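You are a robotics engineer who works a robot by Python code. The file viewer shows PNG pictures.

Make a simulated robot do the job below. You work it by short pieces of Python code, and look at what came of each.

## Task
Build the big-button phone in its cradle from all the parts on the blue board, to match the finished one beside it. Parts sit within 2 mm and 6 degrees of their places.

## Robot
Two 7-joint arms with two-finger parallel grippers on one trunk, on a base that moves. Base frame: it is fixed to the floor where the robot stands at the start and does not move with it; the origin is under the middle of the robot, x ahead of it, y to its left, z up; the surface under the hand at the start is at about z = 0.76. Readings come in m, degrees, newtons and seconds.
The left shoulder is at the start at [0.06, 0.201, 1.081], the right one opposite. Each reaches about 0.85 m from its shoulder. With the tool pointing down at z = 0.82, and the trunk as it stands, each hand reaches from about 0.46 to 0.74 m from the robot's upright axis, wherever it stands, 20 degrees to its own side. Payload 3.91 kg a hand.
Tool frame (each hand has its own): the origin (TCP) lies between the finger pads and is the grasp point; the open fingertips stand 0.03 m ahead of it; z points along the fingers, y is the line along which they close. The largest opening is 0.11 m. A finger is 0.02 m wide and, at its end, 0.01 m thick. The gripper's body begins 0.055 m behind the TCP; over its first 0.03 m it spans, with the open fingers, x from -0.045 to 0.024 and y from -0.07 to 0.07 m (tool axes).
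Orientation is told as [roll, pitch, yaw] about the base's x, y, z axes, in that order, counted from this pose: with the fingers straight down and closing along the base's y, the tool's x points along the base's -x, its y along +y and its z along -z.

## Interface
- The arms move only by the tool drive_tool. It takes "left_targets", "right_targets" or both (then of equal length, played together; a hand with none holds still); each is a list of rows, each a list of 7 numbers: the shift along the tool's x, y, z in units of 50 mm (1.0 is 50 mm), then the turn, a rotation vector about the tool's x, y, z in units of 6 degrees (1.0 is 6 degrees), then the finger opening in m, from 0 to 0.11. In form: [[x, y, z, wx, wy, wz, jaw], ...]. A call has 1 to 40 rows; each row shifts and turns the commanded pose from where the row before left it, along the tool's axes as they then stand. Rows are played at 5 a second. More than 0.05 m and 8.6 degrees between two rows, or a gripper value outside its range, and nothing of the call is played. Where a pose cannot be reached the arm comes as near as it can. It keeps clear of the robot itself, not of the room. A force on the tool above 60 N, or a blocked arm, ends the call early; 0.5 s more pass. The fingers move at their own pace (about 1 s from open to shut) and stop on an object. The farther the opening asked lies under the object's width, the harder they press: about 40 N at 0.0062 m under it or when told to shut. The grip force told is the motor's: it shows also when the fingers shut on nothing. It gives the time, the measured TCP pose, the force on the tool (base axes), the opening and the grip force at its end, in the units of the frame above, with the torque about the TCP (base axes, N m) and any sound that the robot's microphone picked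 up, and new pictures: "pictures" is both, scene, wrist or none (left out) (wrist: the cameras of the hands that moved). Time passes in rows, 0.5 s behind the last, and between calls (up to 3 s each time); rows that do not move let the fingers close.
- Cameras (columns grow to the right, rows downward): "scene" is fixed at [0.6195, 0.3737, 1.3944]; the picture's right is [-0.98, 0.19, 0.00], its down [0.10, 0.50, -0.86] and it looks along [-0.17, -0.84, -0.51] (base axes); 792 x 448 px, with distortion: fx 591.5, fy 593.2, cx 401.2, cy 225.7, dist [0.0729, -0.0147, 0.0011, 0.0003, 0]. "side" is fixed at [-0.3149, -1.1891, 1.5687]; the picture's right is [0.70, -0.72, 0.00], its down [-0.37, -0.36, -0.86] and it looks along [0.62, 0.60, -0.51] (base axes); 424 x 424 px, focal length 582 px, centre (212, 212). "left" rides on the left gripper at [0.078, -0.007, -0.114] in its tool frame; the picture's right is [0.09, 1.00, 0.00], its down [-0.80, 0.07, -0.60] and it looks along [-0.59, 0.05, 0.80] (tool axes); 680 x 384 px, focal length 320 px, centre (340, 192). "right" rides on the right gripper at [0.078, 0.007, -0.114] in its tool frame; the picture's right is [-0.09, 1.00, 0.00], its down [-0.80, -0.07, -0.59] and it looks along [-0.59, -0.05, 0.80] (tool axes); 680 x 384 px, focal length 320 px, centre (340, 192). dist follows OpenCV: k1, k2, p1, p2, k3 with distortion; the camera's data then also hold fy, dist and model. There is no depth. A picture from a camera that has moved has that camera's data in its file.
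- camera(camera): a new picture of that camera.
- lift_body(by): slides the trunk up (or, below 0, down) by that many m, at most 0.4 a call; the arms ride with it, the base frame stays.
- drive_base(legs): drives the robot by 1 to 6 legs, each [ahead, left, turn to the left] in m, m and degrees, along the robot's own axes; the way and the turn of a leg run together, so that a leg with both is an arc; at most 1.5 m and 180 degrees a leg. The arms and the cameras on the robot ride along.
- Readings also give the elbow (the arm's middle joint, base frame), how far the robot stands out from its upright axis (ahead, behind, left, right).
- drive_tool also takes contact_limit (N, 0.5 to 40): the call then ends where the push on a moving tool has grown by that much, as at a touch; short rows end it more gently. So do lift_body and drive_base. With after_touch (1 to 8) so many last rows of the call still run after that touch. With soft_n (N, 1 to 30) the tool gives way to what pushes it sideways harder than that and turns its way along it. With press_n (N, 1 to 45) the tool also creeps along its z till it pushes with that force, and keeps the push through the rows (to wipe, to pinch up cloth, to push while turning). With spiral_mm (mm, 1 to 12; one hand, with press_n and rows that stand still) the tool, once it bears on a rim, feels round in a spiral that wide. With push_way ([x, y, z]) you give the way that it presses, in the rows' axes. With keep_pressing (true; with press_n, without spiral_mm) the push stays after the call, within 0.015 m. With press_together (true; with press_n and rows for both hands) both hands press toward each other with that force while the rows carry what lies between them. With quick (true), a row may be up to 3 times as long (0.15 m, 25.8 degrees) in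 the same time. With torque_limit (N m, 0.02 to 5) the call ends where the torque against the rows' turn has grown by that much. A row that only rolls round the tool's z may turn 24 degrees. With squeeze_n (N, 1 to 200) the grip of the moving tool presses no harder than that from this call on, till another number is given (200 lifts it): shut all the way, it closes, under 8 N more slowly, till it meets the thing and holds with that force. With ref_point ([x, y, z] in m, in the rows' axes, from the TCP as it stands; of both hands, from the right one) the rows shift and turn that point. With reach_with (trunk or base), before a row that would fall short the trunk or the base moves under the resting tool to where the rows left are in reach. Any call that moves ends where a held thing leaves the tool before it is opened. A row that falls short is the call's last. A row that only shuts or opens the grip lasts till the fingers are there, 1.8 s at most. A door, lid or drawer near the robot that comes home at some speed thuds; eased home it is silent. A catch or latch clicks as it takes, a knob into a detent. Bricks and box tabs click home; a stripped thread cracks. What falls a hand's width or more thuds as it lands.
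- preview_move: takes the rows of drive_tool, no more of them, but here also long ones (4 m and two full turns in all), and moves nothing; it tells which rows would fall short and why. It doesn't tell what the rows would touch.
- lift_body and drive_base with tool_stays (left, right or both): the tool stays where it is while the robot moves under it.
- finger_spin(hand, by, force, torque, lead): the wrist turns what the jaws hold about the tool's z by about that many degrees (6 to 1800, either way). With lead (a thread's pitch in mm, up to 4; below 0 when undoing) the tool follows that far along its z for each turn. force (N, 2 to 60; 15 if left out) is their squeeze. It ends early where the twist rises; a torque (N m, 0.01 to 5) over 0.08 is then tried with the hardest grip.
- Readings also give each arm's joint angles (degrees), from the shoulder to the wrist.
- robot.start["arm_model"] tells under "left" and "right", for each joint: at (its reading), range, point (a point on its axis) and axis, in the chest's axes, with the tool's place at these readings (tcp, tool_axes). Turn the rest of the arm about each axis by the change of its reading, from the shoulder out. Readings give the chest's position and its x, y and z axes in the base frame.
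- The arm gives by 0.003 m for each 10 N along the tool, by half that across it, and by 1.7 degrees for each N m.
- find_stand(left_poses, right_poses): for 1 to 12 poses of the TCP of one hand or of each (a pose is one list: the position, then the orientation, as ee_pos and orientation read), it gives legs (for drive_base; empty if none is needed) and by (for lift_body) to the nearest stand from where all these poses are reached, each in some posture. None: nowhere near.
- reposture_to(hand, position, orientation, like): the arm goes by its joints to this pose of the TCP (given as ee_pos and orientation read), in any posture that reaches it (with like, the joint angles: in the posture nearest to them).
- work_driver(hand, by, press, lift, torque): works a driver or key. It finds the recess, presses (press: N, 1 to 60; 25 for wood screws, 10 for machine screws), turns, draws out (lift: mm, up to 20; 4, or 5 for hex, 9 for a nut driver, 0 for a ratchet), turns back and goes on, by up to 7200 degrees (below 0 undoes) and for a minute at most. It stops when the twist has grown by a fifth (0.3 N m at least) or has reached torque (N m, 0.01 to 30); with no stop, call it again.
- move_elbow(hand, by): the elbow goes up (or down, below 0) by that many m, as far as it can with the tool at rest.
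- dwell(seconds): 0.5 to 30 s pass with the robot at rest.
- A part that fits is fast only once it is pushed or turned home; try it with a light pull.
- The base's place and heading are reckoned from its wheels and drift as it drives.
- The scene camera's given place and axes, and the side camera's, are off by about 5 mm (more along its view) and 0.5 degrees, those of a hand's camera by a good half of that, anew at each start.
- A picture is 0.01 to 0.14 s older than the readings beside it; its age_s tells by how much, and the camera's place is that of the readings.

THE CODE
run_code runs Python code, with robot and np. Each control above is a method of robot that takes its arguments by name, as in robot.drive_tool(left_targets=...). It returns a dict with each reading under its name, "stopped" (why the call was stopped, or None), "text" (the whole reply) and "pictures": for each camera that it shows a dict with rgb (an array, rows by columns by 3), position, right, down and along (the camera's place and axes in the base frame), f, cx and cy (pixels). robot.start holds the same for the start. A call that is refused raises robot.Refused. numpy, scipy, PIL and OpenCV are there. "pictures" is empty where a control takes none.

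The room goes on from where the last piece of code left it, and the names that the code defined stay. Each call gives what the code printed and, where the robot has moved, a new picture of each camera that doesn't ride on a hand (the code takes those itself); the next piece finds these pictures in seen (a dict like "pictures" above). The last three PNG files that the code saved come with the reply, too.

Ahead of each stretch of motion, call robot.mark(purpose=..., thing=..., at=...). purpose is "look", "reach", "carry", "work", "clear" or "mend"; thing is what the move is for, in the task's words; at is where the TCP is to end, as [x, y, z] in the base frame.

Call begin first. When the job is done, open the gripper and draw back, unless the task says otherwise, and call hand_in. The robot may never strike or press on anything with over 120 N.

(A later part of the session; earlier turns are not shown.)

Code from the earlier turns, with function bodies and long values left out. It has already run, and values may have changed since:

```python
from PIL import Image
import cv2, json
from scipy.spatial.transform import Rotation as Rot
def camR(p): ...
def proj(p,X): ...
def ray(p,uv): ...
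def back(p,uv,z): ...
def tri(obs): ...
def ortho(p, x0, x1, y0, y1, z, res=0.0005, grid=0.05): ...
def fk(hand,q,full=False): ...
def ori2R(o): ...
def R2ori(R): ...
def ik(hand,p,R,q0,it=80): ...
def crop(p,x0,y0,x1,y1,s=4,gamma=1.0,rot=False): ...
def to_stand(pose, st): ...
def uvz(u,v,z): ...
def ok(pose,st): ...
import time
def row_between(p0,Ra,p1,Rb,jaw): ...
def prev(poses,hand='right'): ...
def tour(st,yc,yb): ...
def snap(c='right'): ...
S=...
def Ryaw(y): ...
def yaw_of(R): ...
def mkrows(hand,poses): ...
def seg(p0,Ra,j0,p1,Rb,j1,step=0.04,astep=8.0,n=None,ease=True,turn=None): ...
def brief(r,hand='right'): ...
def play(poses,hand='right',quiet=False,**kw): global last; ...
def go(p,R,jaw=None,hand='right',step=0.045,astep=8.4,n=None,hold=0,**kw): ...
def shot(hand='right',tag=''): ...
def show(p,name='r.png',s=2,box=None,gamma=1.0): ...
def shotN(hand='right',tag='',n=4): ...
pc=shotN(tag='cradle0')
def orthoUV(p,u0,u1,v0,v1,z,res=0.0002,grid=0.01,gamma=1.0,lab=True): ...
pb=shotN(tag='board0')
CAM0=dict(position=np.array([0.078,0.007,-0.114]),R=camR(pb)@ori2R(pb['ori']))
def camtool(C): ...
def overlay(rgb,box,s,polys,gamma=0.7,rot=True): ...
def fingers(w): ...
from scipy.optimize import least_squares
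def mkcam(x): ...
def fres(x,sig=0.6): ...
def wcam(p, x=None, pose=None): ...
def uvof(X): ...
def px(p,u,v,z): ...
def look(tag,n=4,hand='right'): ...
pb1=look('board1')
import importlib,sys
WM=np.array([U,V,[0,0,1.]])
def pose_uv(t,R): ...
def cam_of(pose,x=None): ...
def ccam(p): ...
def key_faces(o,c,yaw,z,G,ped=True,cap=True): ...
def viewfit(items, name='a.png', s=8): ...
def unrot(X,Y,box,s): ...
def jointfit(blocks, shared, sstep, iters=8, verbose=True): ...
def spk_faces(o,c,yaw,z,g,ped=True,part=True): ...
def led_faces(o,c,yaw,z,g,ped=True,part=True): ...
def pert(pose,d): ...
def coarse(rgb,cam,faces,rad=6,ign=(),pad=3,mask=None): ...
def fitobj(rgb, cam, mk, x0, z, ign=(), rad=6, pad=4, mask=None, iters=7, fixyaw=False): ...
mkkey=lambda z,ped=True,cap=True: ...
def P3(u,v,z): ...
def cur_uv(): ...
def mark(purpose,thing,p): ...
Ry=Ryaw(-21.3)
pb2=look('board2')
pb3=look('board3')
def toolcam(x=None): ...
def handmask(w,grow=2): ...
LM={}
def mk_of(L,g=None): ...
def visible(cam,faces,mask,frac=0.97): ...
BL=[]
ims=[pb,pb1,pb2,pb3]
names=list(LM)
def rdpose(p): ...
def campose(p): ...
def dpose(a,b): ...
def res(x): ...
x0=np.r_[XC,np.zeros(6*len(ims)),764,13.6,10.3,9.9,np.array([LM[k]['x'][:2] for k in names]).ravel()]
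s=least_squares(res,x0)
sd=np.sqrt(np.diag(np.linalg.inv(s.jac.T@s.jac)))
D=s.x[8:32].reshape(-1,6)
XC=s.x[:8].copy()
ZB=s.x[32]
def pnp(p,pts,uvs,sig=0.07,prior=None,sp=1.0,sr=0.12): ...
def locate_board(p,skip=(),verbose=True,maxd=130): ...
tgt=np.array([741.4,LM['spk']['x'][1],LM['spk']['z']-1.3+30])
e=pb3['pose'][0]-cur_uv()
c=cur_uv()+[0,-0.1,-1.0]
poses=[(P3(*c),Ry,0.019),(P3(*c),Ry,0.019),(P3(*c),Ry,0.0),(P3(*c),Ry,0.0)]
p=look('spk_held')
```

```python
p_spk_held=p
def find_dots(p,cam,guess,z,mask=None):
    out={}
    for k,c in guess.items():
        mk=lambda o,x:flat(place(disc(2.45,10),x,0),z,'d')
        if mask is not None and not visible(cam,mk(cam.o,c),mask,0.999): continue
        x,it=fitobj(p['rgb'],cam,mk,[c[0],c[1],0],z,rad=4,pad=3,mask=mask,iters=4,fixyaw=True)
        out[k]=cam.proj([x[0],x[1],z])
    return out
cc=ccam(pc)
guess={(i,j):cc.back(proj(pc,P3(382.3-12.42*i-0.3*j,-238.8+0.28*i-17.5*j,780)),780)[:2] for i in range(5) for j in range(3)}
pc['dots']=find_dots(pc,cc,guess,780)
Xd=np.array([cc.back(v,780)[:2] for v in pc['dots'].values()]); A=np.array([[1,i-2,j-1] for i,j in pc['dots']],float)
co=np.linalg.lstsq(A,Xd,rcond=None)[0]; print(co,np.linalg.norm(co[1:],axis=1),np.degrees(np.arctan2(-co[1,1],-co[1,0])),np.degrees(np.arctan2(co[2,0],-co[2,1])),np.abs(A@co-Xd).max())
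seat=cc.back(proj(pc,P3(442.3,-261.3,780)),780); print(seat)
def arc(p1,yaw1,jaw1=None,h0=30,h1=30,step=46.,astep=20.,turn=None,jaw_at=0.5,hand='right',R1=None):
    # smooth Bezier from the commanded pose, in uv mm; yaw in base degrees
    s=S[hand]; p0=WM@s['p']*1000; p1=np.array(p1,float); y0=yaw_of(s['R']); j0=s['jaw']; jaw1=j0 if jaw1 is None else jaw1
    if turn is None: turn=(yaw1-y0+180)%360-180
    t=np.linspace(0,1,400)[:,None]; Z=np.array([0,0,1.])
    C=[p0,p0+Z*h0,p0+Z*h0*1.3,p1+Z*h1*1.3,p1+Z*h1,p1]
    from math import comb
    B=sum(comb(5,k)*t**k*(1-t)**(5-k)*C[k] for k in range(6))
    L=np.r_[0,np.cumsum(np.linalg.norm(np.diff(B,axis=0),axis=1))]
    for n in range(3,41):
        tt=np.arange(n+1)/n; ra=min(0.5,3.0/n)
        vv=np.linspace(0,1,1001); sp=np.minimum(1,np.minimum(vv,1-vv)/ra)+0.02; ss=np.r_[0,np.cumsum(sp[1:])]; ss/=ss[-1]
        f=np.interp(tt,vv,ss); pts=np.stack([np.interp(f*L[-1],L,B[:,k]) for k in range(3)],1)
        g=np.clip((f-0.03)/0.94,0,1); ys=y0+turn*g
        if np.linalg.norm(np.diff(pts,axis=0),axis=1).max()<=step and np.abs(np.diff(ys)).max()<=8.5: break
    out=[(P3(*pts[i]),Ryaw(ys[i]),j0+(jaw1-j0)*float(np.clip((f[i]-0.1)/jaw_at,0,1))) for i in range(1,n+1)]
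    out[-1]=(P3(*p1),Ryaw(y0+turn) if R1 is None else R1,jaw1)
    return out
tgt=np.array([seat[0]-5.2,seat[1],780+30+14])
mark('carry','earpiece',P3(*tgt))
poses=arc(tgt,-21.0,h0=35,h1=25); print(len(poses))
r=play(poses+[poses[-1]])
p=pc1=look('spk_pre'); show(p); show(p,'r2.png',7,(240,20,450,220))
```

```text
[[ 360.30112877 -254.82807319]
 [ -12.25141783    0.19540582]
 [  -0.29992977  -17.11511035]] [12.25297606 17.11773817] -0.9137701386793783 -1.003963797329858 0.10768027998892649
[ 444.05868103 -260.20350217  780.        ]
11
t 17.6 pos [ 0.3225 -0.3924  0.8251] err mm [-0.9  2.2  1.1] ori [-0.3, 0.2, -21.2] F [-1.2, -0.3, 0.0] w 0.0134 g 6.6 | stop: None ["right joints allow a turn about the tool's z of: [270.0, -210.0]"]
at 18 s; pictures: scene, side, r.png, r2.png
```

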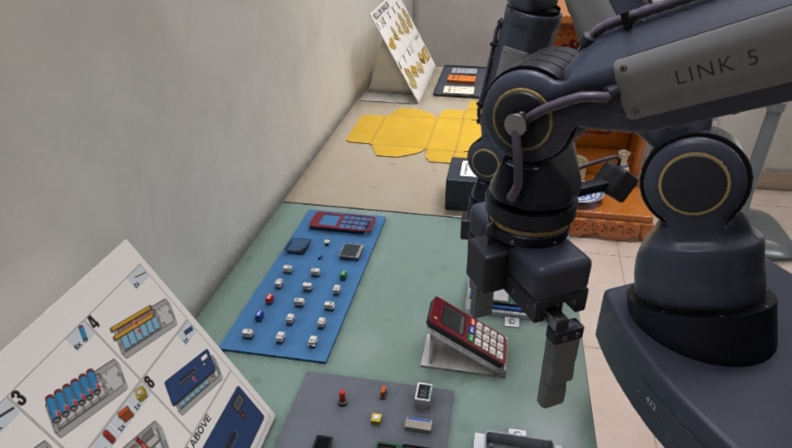

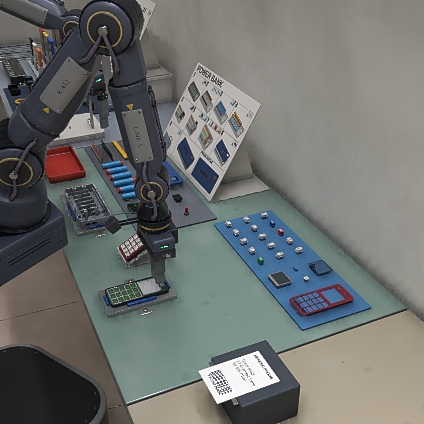

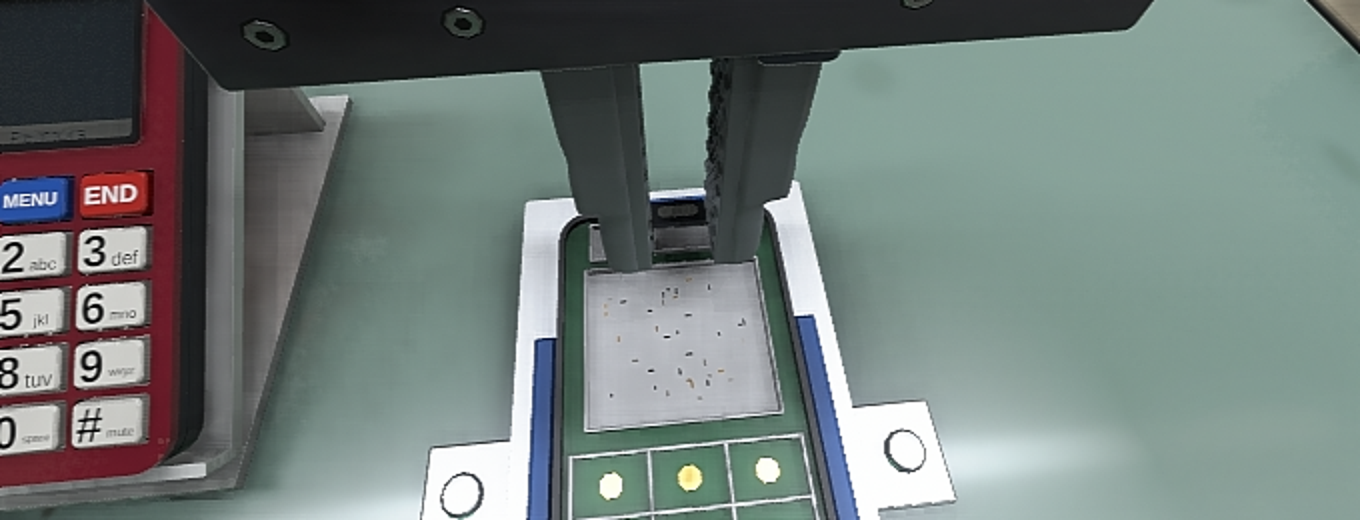

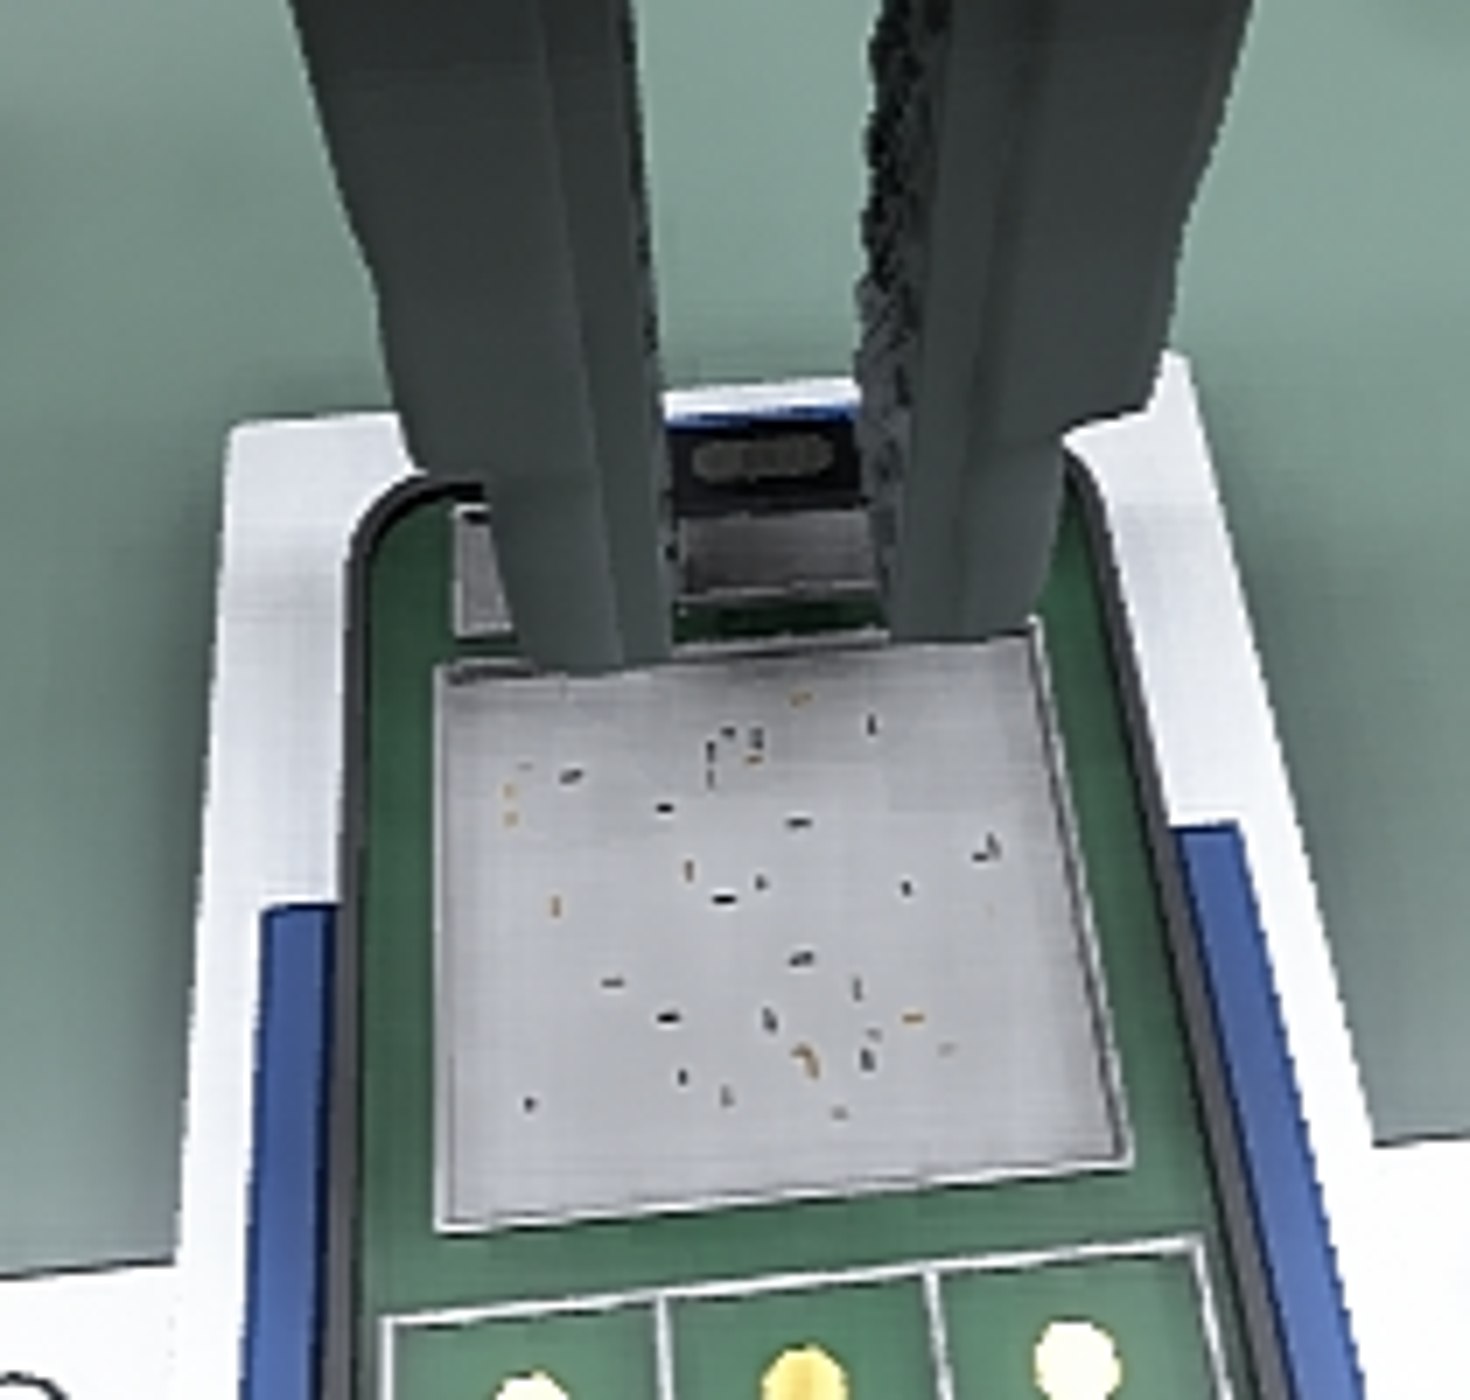

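```python
open('scn.py','w').write('''
import numpy as np, cv2
from vis import *
S2=6
def solid(poly,z0,z1,name,holes=(),yaw=0,sides=True): return dict(poly=poly,holes=list(holes),z0=z0,z1=z1,name=name,yaw=yaw,sides=sides)
def render(cam,solids,box,ids):
    x0,y0,x1,y1=box; im=np.zeros(((y1-y0)*S2,(x1-x0)*S2),np.uint8); o=cam.o
    def pp(P): return np.round(((cam.proj(P)-[x0,y0])*S2-0.5)*16).astype(np.int32)
    def gid(n):
        if n not in ids: ids[n]=len(ids)+1
        return ids[n]
    E=[]
    for s in solids:
        if not s['sides'] or s['z1']<=s['z0']: continue
        a=np.radians(s['yaw']); ax=np.array([np.cos(a),np.sin(a)]); ay=np.array([-np.sin(a),np.cos(a)])
        for j,poly in enumerate([s['poly']]+s['holes']):
            q=np.roll(poly,-1,0); e=q-poly; N=np.c_[e[:,1],-e[:,0]]*(1 if j==0 else -1)
            for k in np.nonzero(((o[:2]-poly)*N).sum(1)>0)[0]:
                E.append((*poly[k],*q[k],s['z0'],s['z1'],gid(s['name']+('x' if abs(N[k]@ax)>abs(N[k]@ay) else 'y'))))
    E=np.array(E).reshape(-1,7); E=E[np.argsort(-np.hypot((E[:,0]+E[:,2])/2-o[0],(E[:,1]+E[:,3])/2-o[1]))]
    lv=sorted(set(round(s['z1'],4) for s in solids)); prev=-1e9
    for z in lv:
        m=(E[:,4]<z-1e-6)&(E[:,5]>prev+1e-3); e=E[m]
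        if len(e):
            za=np.maximum(e[:,4],prev); zb=np.minimum(e[:,5],z)
            Q=pp(np.stack([np.c_[e[:,:2],za],np.c_[e[:,2:4],za],np.c_[e[:,2:4],zb],np.c_[e[:,:2],zb]],1))
            for q,i in zip(Q,e[:,6]): cv2.fillConvexPoly(im,q,int(i),cv2.LINE_8,4)
        for s in solids:
            if round(s['z1'],4)==z:
                cv2.fillPoly(im,[pp(np.c_[p,np.full(len(p),s['z1'])]) for p in [s['poly']]+s['holes']],gid(s['name']+'t'),cv2.LINE_8,4)
        prev=z
    return im
class View:
    T=20; sig=0.4; sharp=0.5
    def __init__(s,rgb,box,mask):
        x0,y0,x1,y1=box; T=s.T
        x1=min(680,x0+int(np.ceil((x1-x0)/T))*T); x0=x1-int((x1-x0)//T)*T; y1=y0+int(np.ceil((y1-y0)/T))*T
        s.box=(x0,y0,x1,y1); s.I=rgb[y0:y1,x0:x1].astype(np.float32); s.mask=mask[y0:y1,x0:x1].astype(np.float32); s.ids={}
        s.h,s.w=s.mask.shape; s.W=s.mask.copy()
        s.cell=((np.arange(s.h*S2)//S2)[:,None]*s.w+(np.arange(s.w*S2)//S2)[None,:]).astype(np.int32)
    def cover(s,cam,solids,K=None):
        im=render(cam,solids,s.box,s.ids); n=len(s.ids)+1
        cov=np.bincount((s.cell*n+im).ravel(),minlength=s.h*s.w*n).reshape(s.h,s.w,n).astype(np.float32)/S2**2
        ign=np.zeros((s.h,s.w),np.float32)
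        for k,i in s.ids.items():
            if '*' in k:
                ign+=cov[...,i]; j=s.ids.get(k.replace('*',''))
                if j: cov[...,j]+=cov[...,i]; cov[...,i]=0
        if K: cov=cov[...,:K]
        return cov,ign
    def psf(s,a):
        a=cv2.GaussianBlur(a,(0,0),s.sig); return a+s.sharp*(a-cv2.GaussianBlur(a,(0,0),1.0))
    def fitcol(s,cam,solids,k=14):
        cov,ign=s.cover(cam,solids); K=cov.shape[-1]; s.K=K; T=s.T
        B=np.stack([s.psf(np.ascontiguousarray(cov[...,i])) for i in range(K)],-1)
        edge=cv2.dilate((cov.max(-1)<0.97).astype(np.uint8),np.ones((5,5),np.uint8))
        s.W0=s.mask*(ign<0.3)*edge; W=s.W0
        til=lambda a:a.reshape(s.h//T,T,s.w//T,T,-1).transpose(0,2,1,3,4).reshape(-1,T*T,a.shape[-1])
        A=til(B); Y=til(s.I)
        for it in range(2):
            w=til(W[...,None]); Aw=A*w; H=Aw.transpose(0,2,1)@A; g=Aw.transpose(0,2,1)@Y
            cg=np.linalg.solve(H.sum(0)+0.05*np.eye(K),g.sum(0)+0.05*128); cg=np.clip(cg,0,270)
            C=np.linalg.solve(H+0.3*np.eye(K),g+0.3*cg); s.C=C.astype(np.float32)
            M=s.until(A@s.C); s.E=s.I-M; e=np.sqrt((s.E**2).mean(-1)); W=s.W0/(1+(e/k)**2)
        s.W=W; s.M=M; s.A=A; s.til=til
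        return float((s.W0*np.log1p((e/k)**2)).sum()/max(1,s.W0.sum()))
    def until(s,a):
        T=s.T; return a.reshape(s.h//T,s.w//T,T,T,-1).transpose(0,2,1,3,4).reshape(s.h,s.w,-1)
    def paint(s,cam,solids):
        cov,_=s.cover(cam,solids,s.K); return s.psf(np.ascontiguousarray(s.until(s.til(cov)@s.C)))
    def project_out(s,J):
        # remove what the tile colours can explain
        w=s.til(s.W[...,None]); Aw=s.A*w; H=Aw.transpose(0,2,1)@s.A+0.3*np.eye(s.K)
        Jt=s.til(J.reshape(s.h,s.w,-1)); c=np.linalg.solve(H,Aw.transpose(0,2,1)@Jt)
        return s.until(Jt-s.A@c).reshape(J.shape)
    def normal(s,fn,x,steps):
        J=[]
        for k in range(len(x)):
            d=np.zeros(len(x)); d[k]=steps[k]
            J.append((s.paint(*fn(x+d))-s.paint(*fn(x-d)))/(2*steps[k]))
        J=s.project_out(np.stack(J,-1)); m=s.W>0
        Jw=(J[m]*np.sqrt(s.W[m])[:,None,None]).reshape(-1,len(x)).astype(float); r=(s.E[m]*np.sqrt(s.W[m])[:,None]).ravel()
        return Jw.T@Jw,Jw.T@r
    def picture(s,z=4):
        e=np.clip(128+2*s.E*(s.W0[...,None]>0),0,255)
        return np.hstack([cv2.resize(np.clip(a,0,255).astype(np.uint8)[::-1,::-1],None,fx=z,fy=z,interpolation=cv2.INTER_NEAREST) for a in (s.I,s.M,e)])
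''')
import scn; importlib.reload(scn); from scn import *
k_=0.982
PH=dict(pu=12.25,pv=17.12,tw=0.7,hw=1.2,rd=2.45,
  cx=27.5,L=127.5,Wd=58.3,rs=8.5,ts=1.3,zr=2.5,
  dx=55.8,dy=0.,dL=39.3,dW=45.6,sw=0.8,hs=1.8,zf=0.3,
  kx=83.3,ky=-3.8,kL=8.8,kW=16.0,lx=83.3,ly=15.9,lL=11.0,
  zp=-6.,pL=148.,pW=82.,zt=-14.,zbar=-1.5,bw=4.7,bL=63.5,bW=28.5,bg=0.3,ty=52.,zbo=-11.,rb=4.5,tL=22.,tW=19.)
ORG=np.array([360.3,-254.83,780.,-0.96])
def phone_solids(H,org=None,parts=()):
    org=ORG if org is None else org; c=org[:2]; yw=org[3]; z=org[2]; out=[]
    def R_(a,b,x=0,y=0,r=0): return place(rect(a,b,r,5)+[x,y],c,yw)
    def add(poly,z0,z1,n,holes=(),sides=True): out.append(solid(poly,z+z0,z+z1,n,holes,yw,sides))
    cx=H['cx']
    add(R_(H['pL'],H['pW'],cx),H['zt']-2,H['zp'],'pl')
    for s in (1,-1):
        add(R_(H['tL'],H['tW'],cx,s*(H['pW']+H['tW'])/2),H['zt']-2,H['zt'],'tab')
        add(place(disc(H['rb'])+[cx,s*H['ty']],c,yw),H['zt'],H['zbo'],'bolt*')
        add(R_(H['bL'],H['bw'],cx,s*(H['Wd']/2+H['bg']+H['bw']/2)),H['zp'],H['zbar'],'bar')
        add(R_(H['bw'],H['bW'],cx+s*(H['L']/2+H['bg']+H['bw']/2)),H['zp'],H['zbar'],'bar')
    inner=R_(H['L']-2*H['ts'],H['Wd']-2*H['ts'],cx,0,H['rs']-H['ts'])
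    add(R_(H['L'],H['Wd'],cx,0,H['rs']),H['zp'],H['zr'],'sh',[inner])
    add(inner,0,0,'pcb',sides=False)
    holes=[]
    for i in range(5):
        for j in range(3):
            x,y=(2-i)*H['pu'],(1-j)*H['pv']
            holes.append(R_(H['pu']-H['tw'],H['pv']-H['tw'],x,y))
            add(place(disc(H['rd'],10)+[x,y],c,yw),0,0.1,'dot%d'%((i%2)*2+j%2),sides=False)
    add(R_(5*H['pu']+H['tw'],3*H['pv']+H['tw']),0,H['hw'],'grid',holes)
    for x,y,a,b in ((H['dx'],H['dy'],H['dL'],H['dW']),(H['kx'],H['ky'],H['kL'],H['kW']),(H['lx'],H['ly'],H['lL'],H['lL'])):
        inn=R_(a-2*H['sw'],b-2*H['sw'],x,y)
        add(inn,0,H['zf'],'floor',sides=False); add(R_(a,b,x,y),0,H['hs'],'seat',[inn])
    return out+list(parts)
def roi(cam,solids,pad=4,lim=None):
    uv=np.vstack([cam.proj(np.c_[s['poly'],np.full(len(s['poly']),s['z1'])]) for s in solids])
    b=[int(max(0,uv[:,0].min()-pad)),int(max(0,uv[:,1].min()-pad)),int(min(680,uv[:,0].max()+pad)),int(min(244,uv[:,1].max()+pad))]
    return b
def heldmask(mask,box): 
    m=mask.copy(); m[box[1]:box[3],box[0]:box[2]]=0; return m
Vs=[]
for p,m in ((pc,handmask(pc['w'])),(pc1,heldmask(handmask(pc1['w']),(320,144,360,164)))):
    cam=ccam(p); so=phone_solids(PH); v=View(p['rgb'],roi(cam,so),m); t0=time.time(); print(v.fitcol(cam,so),time.time()-t0,v.box); Vs.append(v)
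Image.fromarray(Vs[0].picture(3)).save('a.png'); Image.fromarray(Vs[1].picture(2)).save('b.png')
```

```text
0.8046886324882507 0.11660027503967285 (257, 0, 457, 220)
1.0192874670028687 0.14859533309936523 (184, 0, 484, 180)
at 18 s; pictures: a.png, b.png
```

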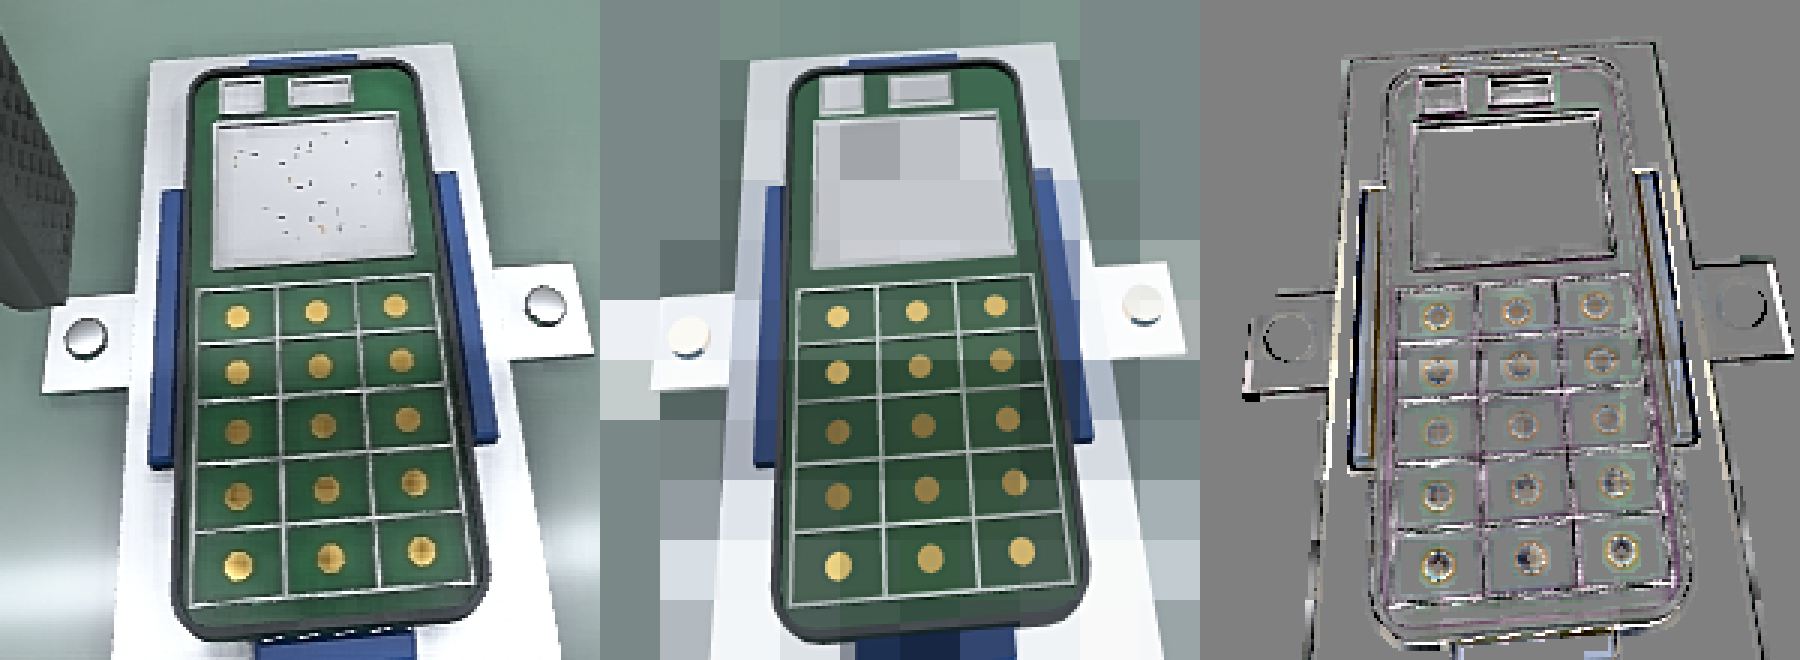

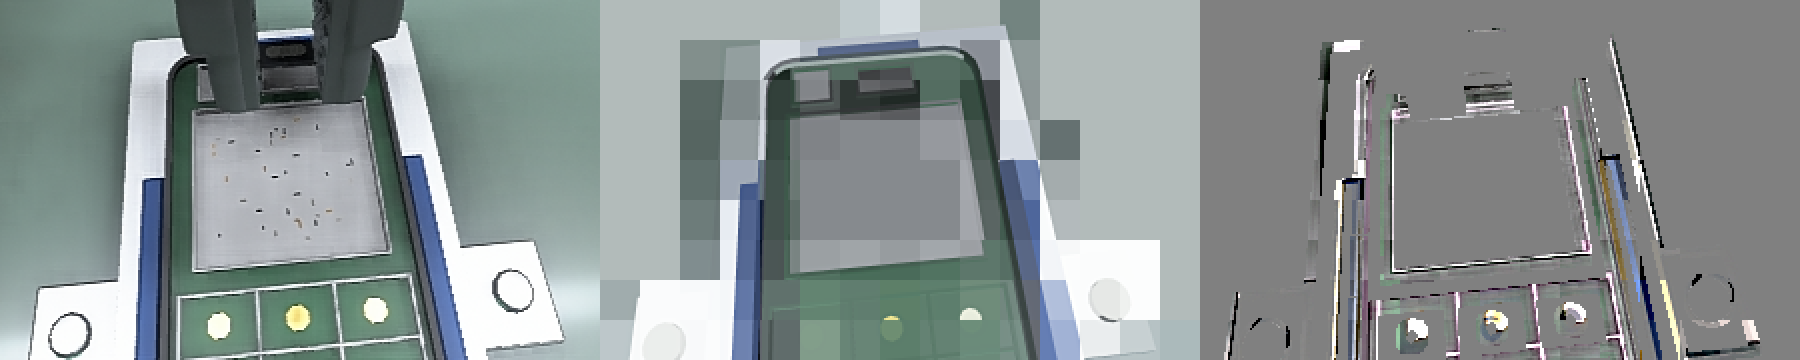

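```python
c2=ccam(pc1)
def tri2(obs):
    A=np.zeros((3,3)); b=np.zeros(3)
    for cam,uv in obs:
        d=cam.ray(uv); d/=np.linalg.norm(d); M=np.eye(3)-np.outer(d,d); A+=M; b+=M@cam.o
    X=np.linalg.solve(A,b); return X,[np.round(c.proj(X)-uv,2) for c,uv in obs]
zs=[]
for j,uv in enumerate([(375,17.5),(335.5,21.5),(297,25)]):
    X,e=tri2([(cc,pc['dots'][(0,j)]),(c2,np.array(uv))]); print(X.round(2),e); zs.append(X[2])
z=np.mean(zs); kk=(cc.o[2]-z)/(cc.o[2]-780)
for k in PH: PH[k]*=kk
ORG=np.r_[cc.o[:2]+(ORG[:2]-cc.o[:2])*kk,z,ORG[3]]; print(ORG,kk)
PH['pW']+=1.0; PH['bL']-=1; PH['tW']+=0.5; PH['kx']+=0.3
def fit_cradle(views,keys,iters=6,fitorg=(2,),verbose=True,sp=0.7,sr=0.15,prior=1.5):
    # views: dict(v,p,d,parts)
    global ORG
    H0=dict(PH); ns=len(keys)+len(fitorg); n=ns+6*len(views); S0=40.**2
    for it in range(iters):
        Hh=np.zeros((n,n)); g=np.zeros(n); cost=[]
        for i,w in enumerate(views):
            base=pose_uv(*w['p']['cmd'])
            def fn(x):
                H=dict(PH); H.update(zip(keys,x[:len(keys)])); o=ORG.copy(); o[list(fitorg)]=x[len(keys):ns]
                return cam_of(pert(base,x[ns:])),phone_solids(H,o,w['parts'](H,o) if w.get('parts') else ())
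            x=np.r_[[PH[k] for k in keys],ORG[list(fitorg)],w['d']]
            cost.append(round(w['v'].fitcol(*fn(x)),3))
            A,b=w['v'].normal(fn,x,[0.15]*len(keys)+[0.15]*len(fitorg)+[0.15]*3+[0.05]*3)
            idx=list(range(ns))+list(range(ns+6*i,ns+6*i+6)); Hh[np.ix_(idx,idx)]+=A/S0; g[idx]+=b/S0
            pw=np.r_[[1/sp**2]*3,[1/sr**2]*3]; Hh[idx[ns:],idx[ns:]]+=pw; g[idx[ns:]]-=pw*w['d']
        for j,k in enumerate(keys): Hh[j,j]+=1/prior**2; g[j]-=(PH[k]-H0[k])/prior**2
        d=np.linalg.solve(Hh+1e-4*np.eye(n),g); d[:len(keys)]=np.clip(d[:len(keys)]*1.3,-0.8,0.8); d[len(keys):]*=1.3
        for j,k in enumerate(keys): PH[k]+=d[j]
        ORG[list(fitorg)]+=d[len(keys):ns]
        for i,w in enumerate(views): w['d']=w['d']+d[ns+6*i:ns+6*i+6]
        if verbose: print(it,cost,ORG.round(2),[w['d'].round(2).tolist() for w in views][-2:])
    return dict(zip(keys,np.sqrt(np.diag(np.linalg.inv(Hh+1e-4*np.eye(n))))))
CV=[dict(v=v,p=p,d=np.zeros(6)) for v,p in zip(Vs,(pc,pc1))]
fit_cradle(CV,[],iters=8,fitorg=())
Image.fromarray(Vs[1].picture(2)).save('b.png')
```

```text
[ 388.31 -238.15  772.5 ] [array([-1.07,  0.07]), array([ 1.59, -0.2 ])]
[ 387.79 -255.95  773.32] [array([-1.17,  0.23]), array([ 1.73, -0.41])]
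[ 387.17 -273.5   774.05] [array([-0.98,  0.31]), array([ 1.44, -0.5 ])]
[ 362.38046369 -254.77973926  773.29072843   -0.96      ] 1.0342197624992306
0 [0.833, 1.078] [ 362.38 -254.78  773.29   -0.96] [[-0.03, 0.01, 0.07, -0.0, 0.0, -0.01], [0.03, 0.07, -0.01, 0.02, 0.0, 0.02]]
1 [0.829, 1.073] [ 362.38 -254.78  773.29   -0.96] [[-0.07, 0.03, 0.11, -0.02, -0.01, -0.02], [0.04, 0.15, -0.04, 0.03, 0.01, 0.02]]
2 [0.826, 1.061] [ 362.38 -254.78  773.29   -0.96] [[-0.1, 0.06, 0.13, -0.04, -0.02, -0.03], [0.07, 0.2, -0.09, 0.06, 0.03, 0.03]]
3 [0.824, 1.032] [ 362.38 -254.78  773.29   -0.96] [[-0.12, 0.09, 0.17, -0.06, -0.02, -0.04], [0.08, 0.23, -0.17, 0.1, 0.01, 0.03]]
4 [0.82, 1.007] [ 362.38 -254.78  773.29   -0.96] [[-0.13, 0.09, 0.17, -0.06, -0.03, -0.05], [0.09, 0.27, -0.21, 0.1, 0.02, 0.01]]
5 [0.817, 0.99] [ 362.38 -254.78  773.29   -0.96] [[-0.14, 0.08, 0.17, -0.05, -0.04, -0.05], [0.11, 0.28, -0.18, 0.13, 0.05, 0.02]]
6 [0.817, 0.987] [ 362.38 -254.78  773.29   -0.96] [[-0.14, 0.08, 0.16, -0.05, -0.04, -0.06], [0.12, 0.33, -0.19, 0.12, 0.06, 0.01]]
7 [0.818, 0.98] [ 362.38 -254.78  773.29   -0.96] [[-0.14, 0.08, 0.18, -0.05, -0.04, -0.06], [0.14, 0.33, -0.15, 0.14, 0.09, 0.01]]
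at 18 s; pictures: b.png
```

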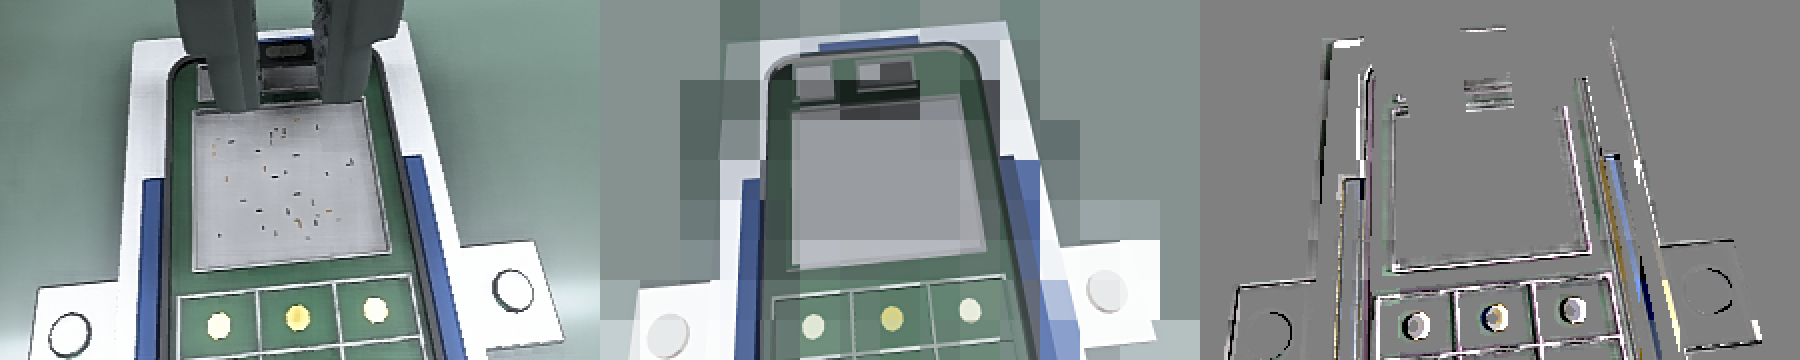

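```python
NOM={'pl':((235,235,245),(120,120,125)),'tab':((245,245,250),(100,100,100)),'bolt':((200,200,200),(60,60,60)),'bar':((58,85,150),(25,35,65)),'sh':((65,65,70),(25,25,28)),
     'pcb':((55,110,70),)*2,'dot':((215,175,80),)*2,'grid':((215,215,215),(70,80,70)),'floor':((190,190,198),)*2,'seat':((220,220,225),(70,70,75)),
     'cap':((215,215,208),(110,110,108)),'fl':((180,180,175),(100,100,100)),'capG':((50,150,70),(25,80,35)),'capB':((40,70,180),(20,35,90)),'capR':((180,40,35),(90,20,18)),
     'spk':((40,40,45),(15,15,18)),'gr':((100,100,100),)*2,'led':((230,230,235),(120,120,120)),'ye':((210,190,60),(120,110,40)),'dsp':((220,220,215),(110,110,110)),'scr':((55,65,72),)*2,
     'cov':((135,40,52),(60,15,22)),'ped':((50,95,140),(20,40,65))}
def nomcol(n):
    b=n[:-1].replace('*','').rstrip('0123456789'); return NOM.get(b,((128,)*3,)*2)[0 if n[-1]=='t' else 1]
def nomimg(cam,solids,box,bg=(130,155,142)):
    ids={}; im=render(cam,solids,box,ids); lut=np.zeros((256,3),np.float32); lut[0]=bg
    for n,i in ids.items(): lut[i]=nomcol(n)
    im=im[1::2,1::2]
    return cv2.resize(lut[im],(box[2]-box[0],box[3]-box[1]),interpolation=cv2.INTER_AREA)
def coarse_pose(v,base,d,solids,rad=10,bg=(130,155,142),sp=1.5,sr=0.2):
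    d=np.array(d,float); m=v.mask
    def hp(a,s):
        f=lambda x,s:cv2.GaussianBlur(x*m[...,None],(0,0),s)/(cv2.GaussianBlur(m,(0,0),s)[...,None]+1e-3)
        return (f(a,s)-f(a,4*s))*m[...,None]
    def mod(d): return nomimg(cam_of(pert(base,d)),solids,v.box,bg)
    if rad:
        I=np.pad(hp(v.I,1.2),((rad,rad),(rad,rad),(0,0))); M=hp(mod(d),1.2)
        cr=cv2.matchTemplate(I.astype(np.float32),M.astype(np.float32),cv2.TM_CCORR); iy,ix=np.unravel_index(cr.argmax(),cr.shape)
        cam=cam_of(pert(base,d)); c=np.array([(v.box[0]+v.box[2])/2,(v.box[1]+v.box[3])/2]); z=solids[0]['z1']+6
        d[:3]+=cam.back(c,z)-cam.back(c+[ix-rad,iy-rad],z)
    for s in (2.0,2.0,1.2,1.2,0.8):
        I=hp(v.I,s); M=hp(mod(d),s); st=np.array([0.3]*3+[0.1]*3)
        J=np.stack([(hp(mod(d+np.eye(6)[k]*st[k]),s)-hp(mod(d-np.eye(6)[k]*st[k]),s))/(2*st[k]) for k in range(6)],-1).reshape(-1,6)
        a=(I*M).sum()/(M*M).sum(); E=(I-a*M).ravel(); w=1/(1+(E/25)**2); J=J*a; pw=np.r_[[1/sp**2]*3,[1/sr**2]*3]; S0=(60*s)**2
        d=d+np.linalg.solve((J.T*w)@J/S0+np.diag(pw),(J.T*w)@E/S0-pw*d)
    return d,(I*M).sum()/np.sqrt((I*I).sum()*(M*M).sum())
ORG[2]+=2.5; kk=(cc.o[2]-ORG[2])/(cc.o[2]-ORG[2]+2.5)
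for k in PH: PH[k]*=kk
ORG[:2]=cc.o[:2]+(ORG[:2]-cc.o[:2])*kk
for w in CV:
    t0=time.time(); w['d'],n=coarse_pose(w['v'],pose_uv(*w['p']['cmd']),np.zeros(6),phone_solids(PH)); print(w['d'].round(2),n,time.time()-t0)
t0=time.time()
sd=fit_cradle(CV,list(PH),iters=10,fitorg=()); print(time.time()-t0)
print({k:(round(float(v),2),round(float(sd[k]),2)) for k,v in PH.items()})
Image.fromarray(Vs[0].picture(3)).save('a.png'); Image.fromarray(Vs[1].picture(2)).save('b.png')
```

```text
[-0.35  0.09  0.27 -0.09 -0.15 -0.04] 0.8120931 3.4873063564300537
[-1.06  1.66  0.19 -0.08 -0.43 -0.1 ] 0.6094177 4.1889166831970215
0 [0.823, 0.86] [ 361.61 -254.8   775.79   -0.96] [[-0.32, 0.11, 0.22, -0.09, -0.15, -0.05], [-1.02, 1.69, 0.26, -0.1, -0.42, -0.1]]
1 [0.768, 0.814] [ 361.61 -254.8   775.79   -0.96] [[-0.32, 0.12, 0.22, -0.09, -0.15, -0.05], [-1.0, 1.7, 0.27, -0.09, -0.41, -0.07]]
2 [0.728, 0.802] [ 361.61 -254.8   775.79   -0.96] [[-0.31, 0.11, 0.17, -0.08, -0.16, -0.05], [-0.99, 1.69, 0.28, -0.08, -0.41, -0.06]]
3 [0.676, 0.761] [ 361.61 -254.8   775.79   -0.96] [[-0.3, 0.11, 0.16, -0.08, -0.16, -0.05], [-0.98, 1.71, 0.3, -0.11, -0.39, -0.06]]
4 [0.622, 0.704] [ 361.61 -254.8   775.79   -0.96] [[-0.3, 0.11, 0.15, -0.08, -0.17, -0.04], [-0.97, 1.71, 0.3, -0.12, -0.37, -0.05]]
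5 [0.584, 0.642] [ 361.61 -254.8   775.79   -0.96] [[-0.3, 0.12, 0.11, -0.09, -0.18, -0.05], [-0.98, 1.72, 0.3, -0.14, -0.37, -0.06]]
6 [0.558, 0.602] [ 361.61 -254.8   775.79   -0.96] [[-0.3, 0.13, 0.12, -0.1, -0.18, -0.05], [-0.96, 1.72, 0.29, -0.14, -0.36, -0.06]]
7 [0.537, 0.578] [ 361.61 -254.8   775.79   -0.96] [[-0.28, 0.14, 0.1, -0.1, -0.18, -0.05], [-0.96, 1.74, 0.29, -0.19, -0.35, -0.09]]
8 [0.693, 0.715] [ 361.61 -254.8   775.79   -0.96] [[-0.31, 0.16, 0.07, -0.11, -0.19, -0.06], [-0.93, 1.75, 0.26, -0.2, -0.32, -0.09]]
9 [0.527, 0.563] [ 361.61 -254.8   775.79   -0.96] [[-0.3, 0.15, 0.08, -0.11, -0.19, -0.06], [-0.94, 1.77, 0.27, -0.23, -0.32, -0.1]]
98.34507751464844
{'pu': (12.5, 0.0), 'pv': (17.49, 0.01), 'tw': (0.62, 0.01), 'hw': (1.33, 0.03), 'rd': (2.6, 0.01), 'cx': (28.28, 0.01), 'L': (129.91, 0.03), 'Wd': (59.63, 0.01), 'rs': (8.04, 0.04), 'ts': (1.52, 0.01), 'zr': (2.65, 0.04), 'dx': (56.9, 0.02), 'dy': (-0.1, 0.01), 'dL': (39.5, 0.03), 'dW': (46.48, 0.02), 'sw': (0.96, 0.02), 'hs': (1.63, 0.04), 'zf': (0.15, 0.07), 'kx': (84.75, 0.04), 'ky': (-3.96, 0.04), 'kL': (8.27, 0.05), 'kW': (16.36, 0.06), 'lx': (84.57, 0.04), 'ly': (16.03, 0.04), 'lL': (11.4, 0.04), 'zp': (-6.71, 0.05), 'pL': (152.01, 0.06), 'pW': (83.37, 0.02), 'zt': (-14.94, 0.06), 'zbar': (-2.84, 0.04), 'bw': (5.84, 0.04), 'bL': (64.37, 0.04), 'bW': (29.43, 0.05), 'bg': (0.57, 0.04), 'ty': (53.92, 0.04), 'zbo': (-12.68, 0.14), 'rb': (4.78, 0.03), 'tL': (22.4, 0.04), 'tW': (21.31, 0.03)}
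at 18 s; pictures: a.png, b.png
```

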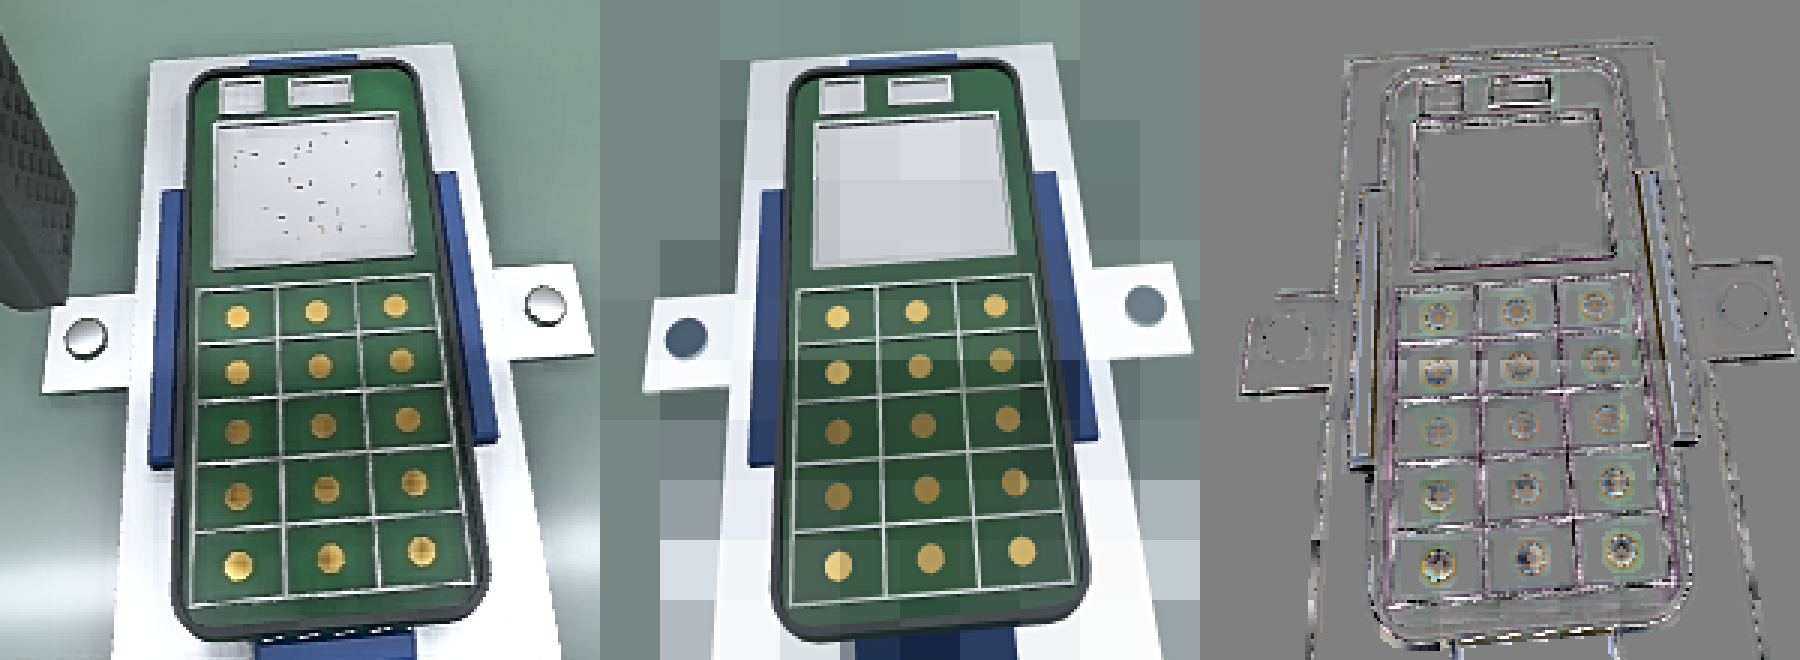

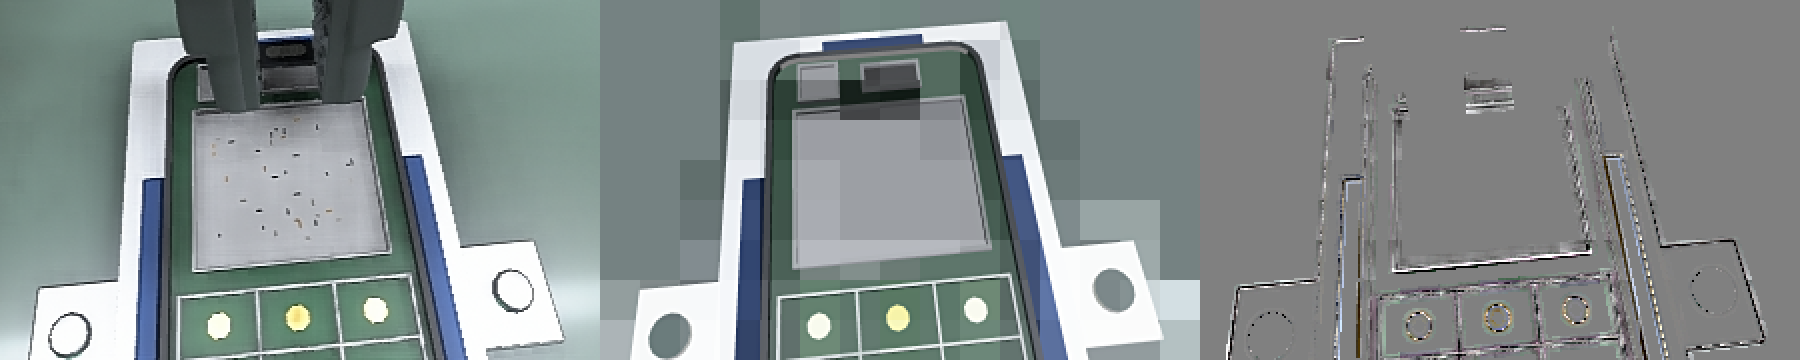

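```python
import os; print(os.cpu_count())
def wire(cam,solids,names=None,bottom=False):
    out=[]
    for s in solids:
        if names and s['name'] not in names: continue
        for poly in [s['poly']]+s['holes']:
            q=np.vstack([poly,poly[:1]]); out.append((cam.proj(np.c_[q,np.full(len(q),s['z1'])]),(255,0,0)))
            if bottom and s['sides']: out.append((cam.proj(np.c_[q,np.full(len(q),s['z0'])]),(0,255,255)))
    return out
def ov(p,cam,solids,box,s=12,names=None,bottom=True,gamma=1.0,nearest=False):
    return overlay(p['rgb'],box,s,wire(cam,solids,names,bottom),gamma)
camv=lambda w:cam_of(pert(pose_uv(*w['p']['cmd']),w['d']))
ov(pc,camv(CV[0]),phone_solids(PH),(305,120,405,205),16,('seat',)).save('a.png')
ov(pc1,camv(CV[1]),phone_solids(PH),(280,35,400,160),12,('seat',)).save('b.png')
```

```text
2
at 18 s; pictures: a.png, b.png
```

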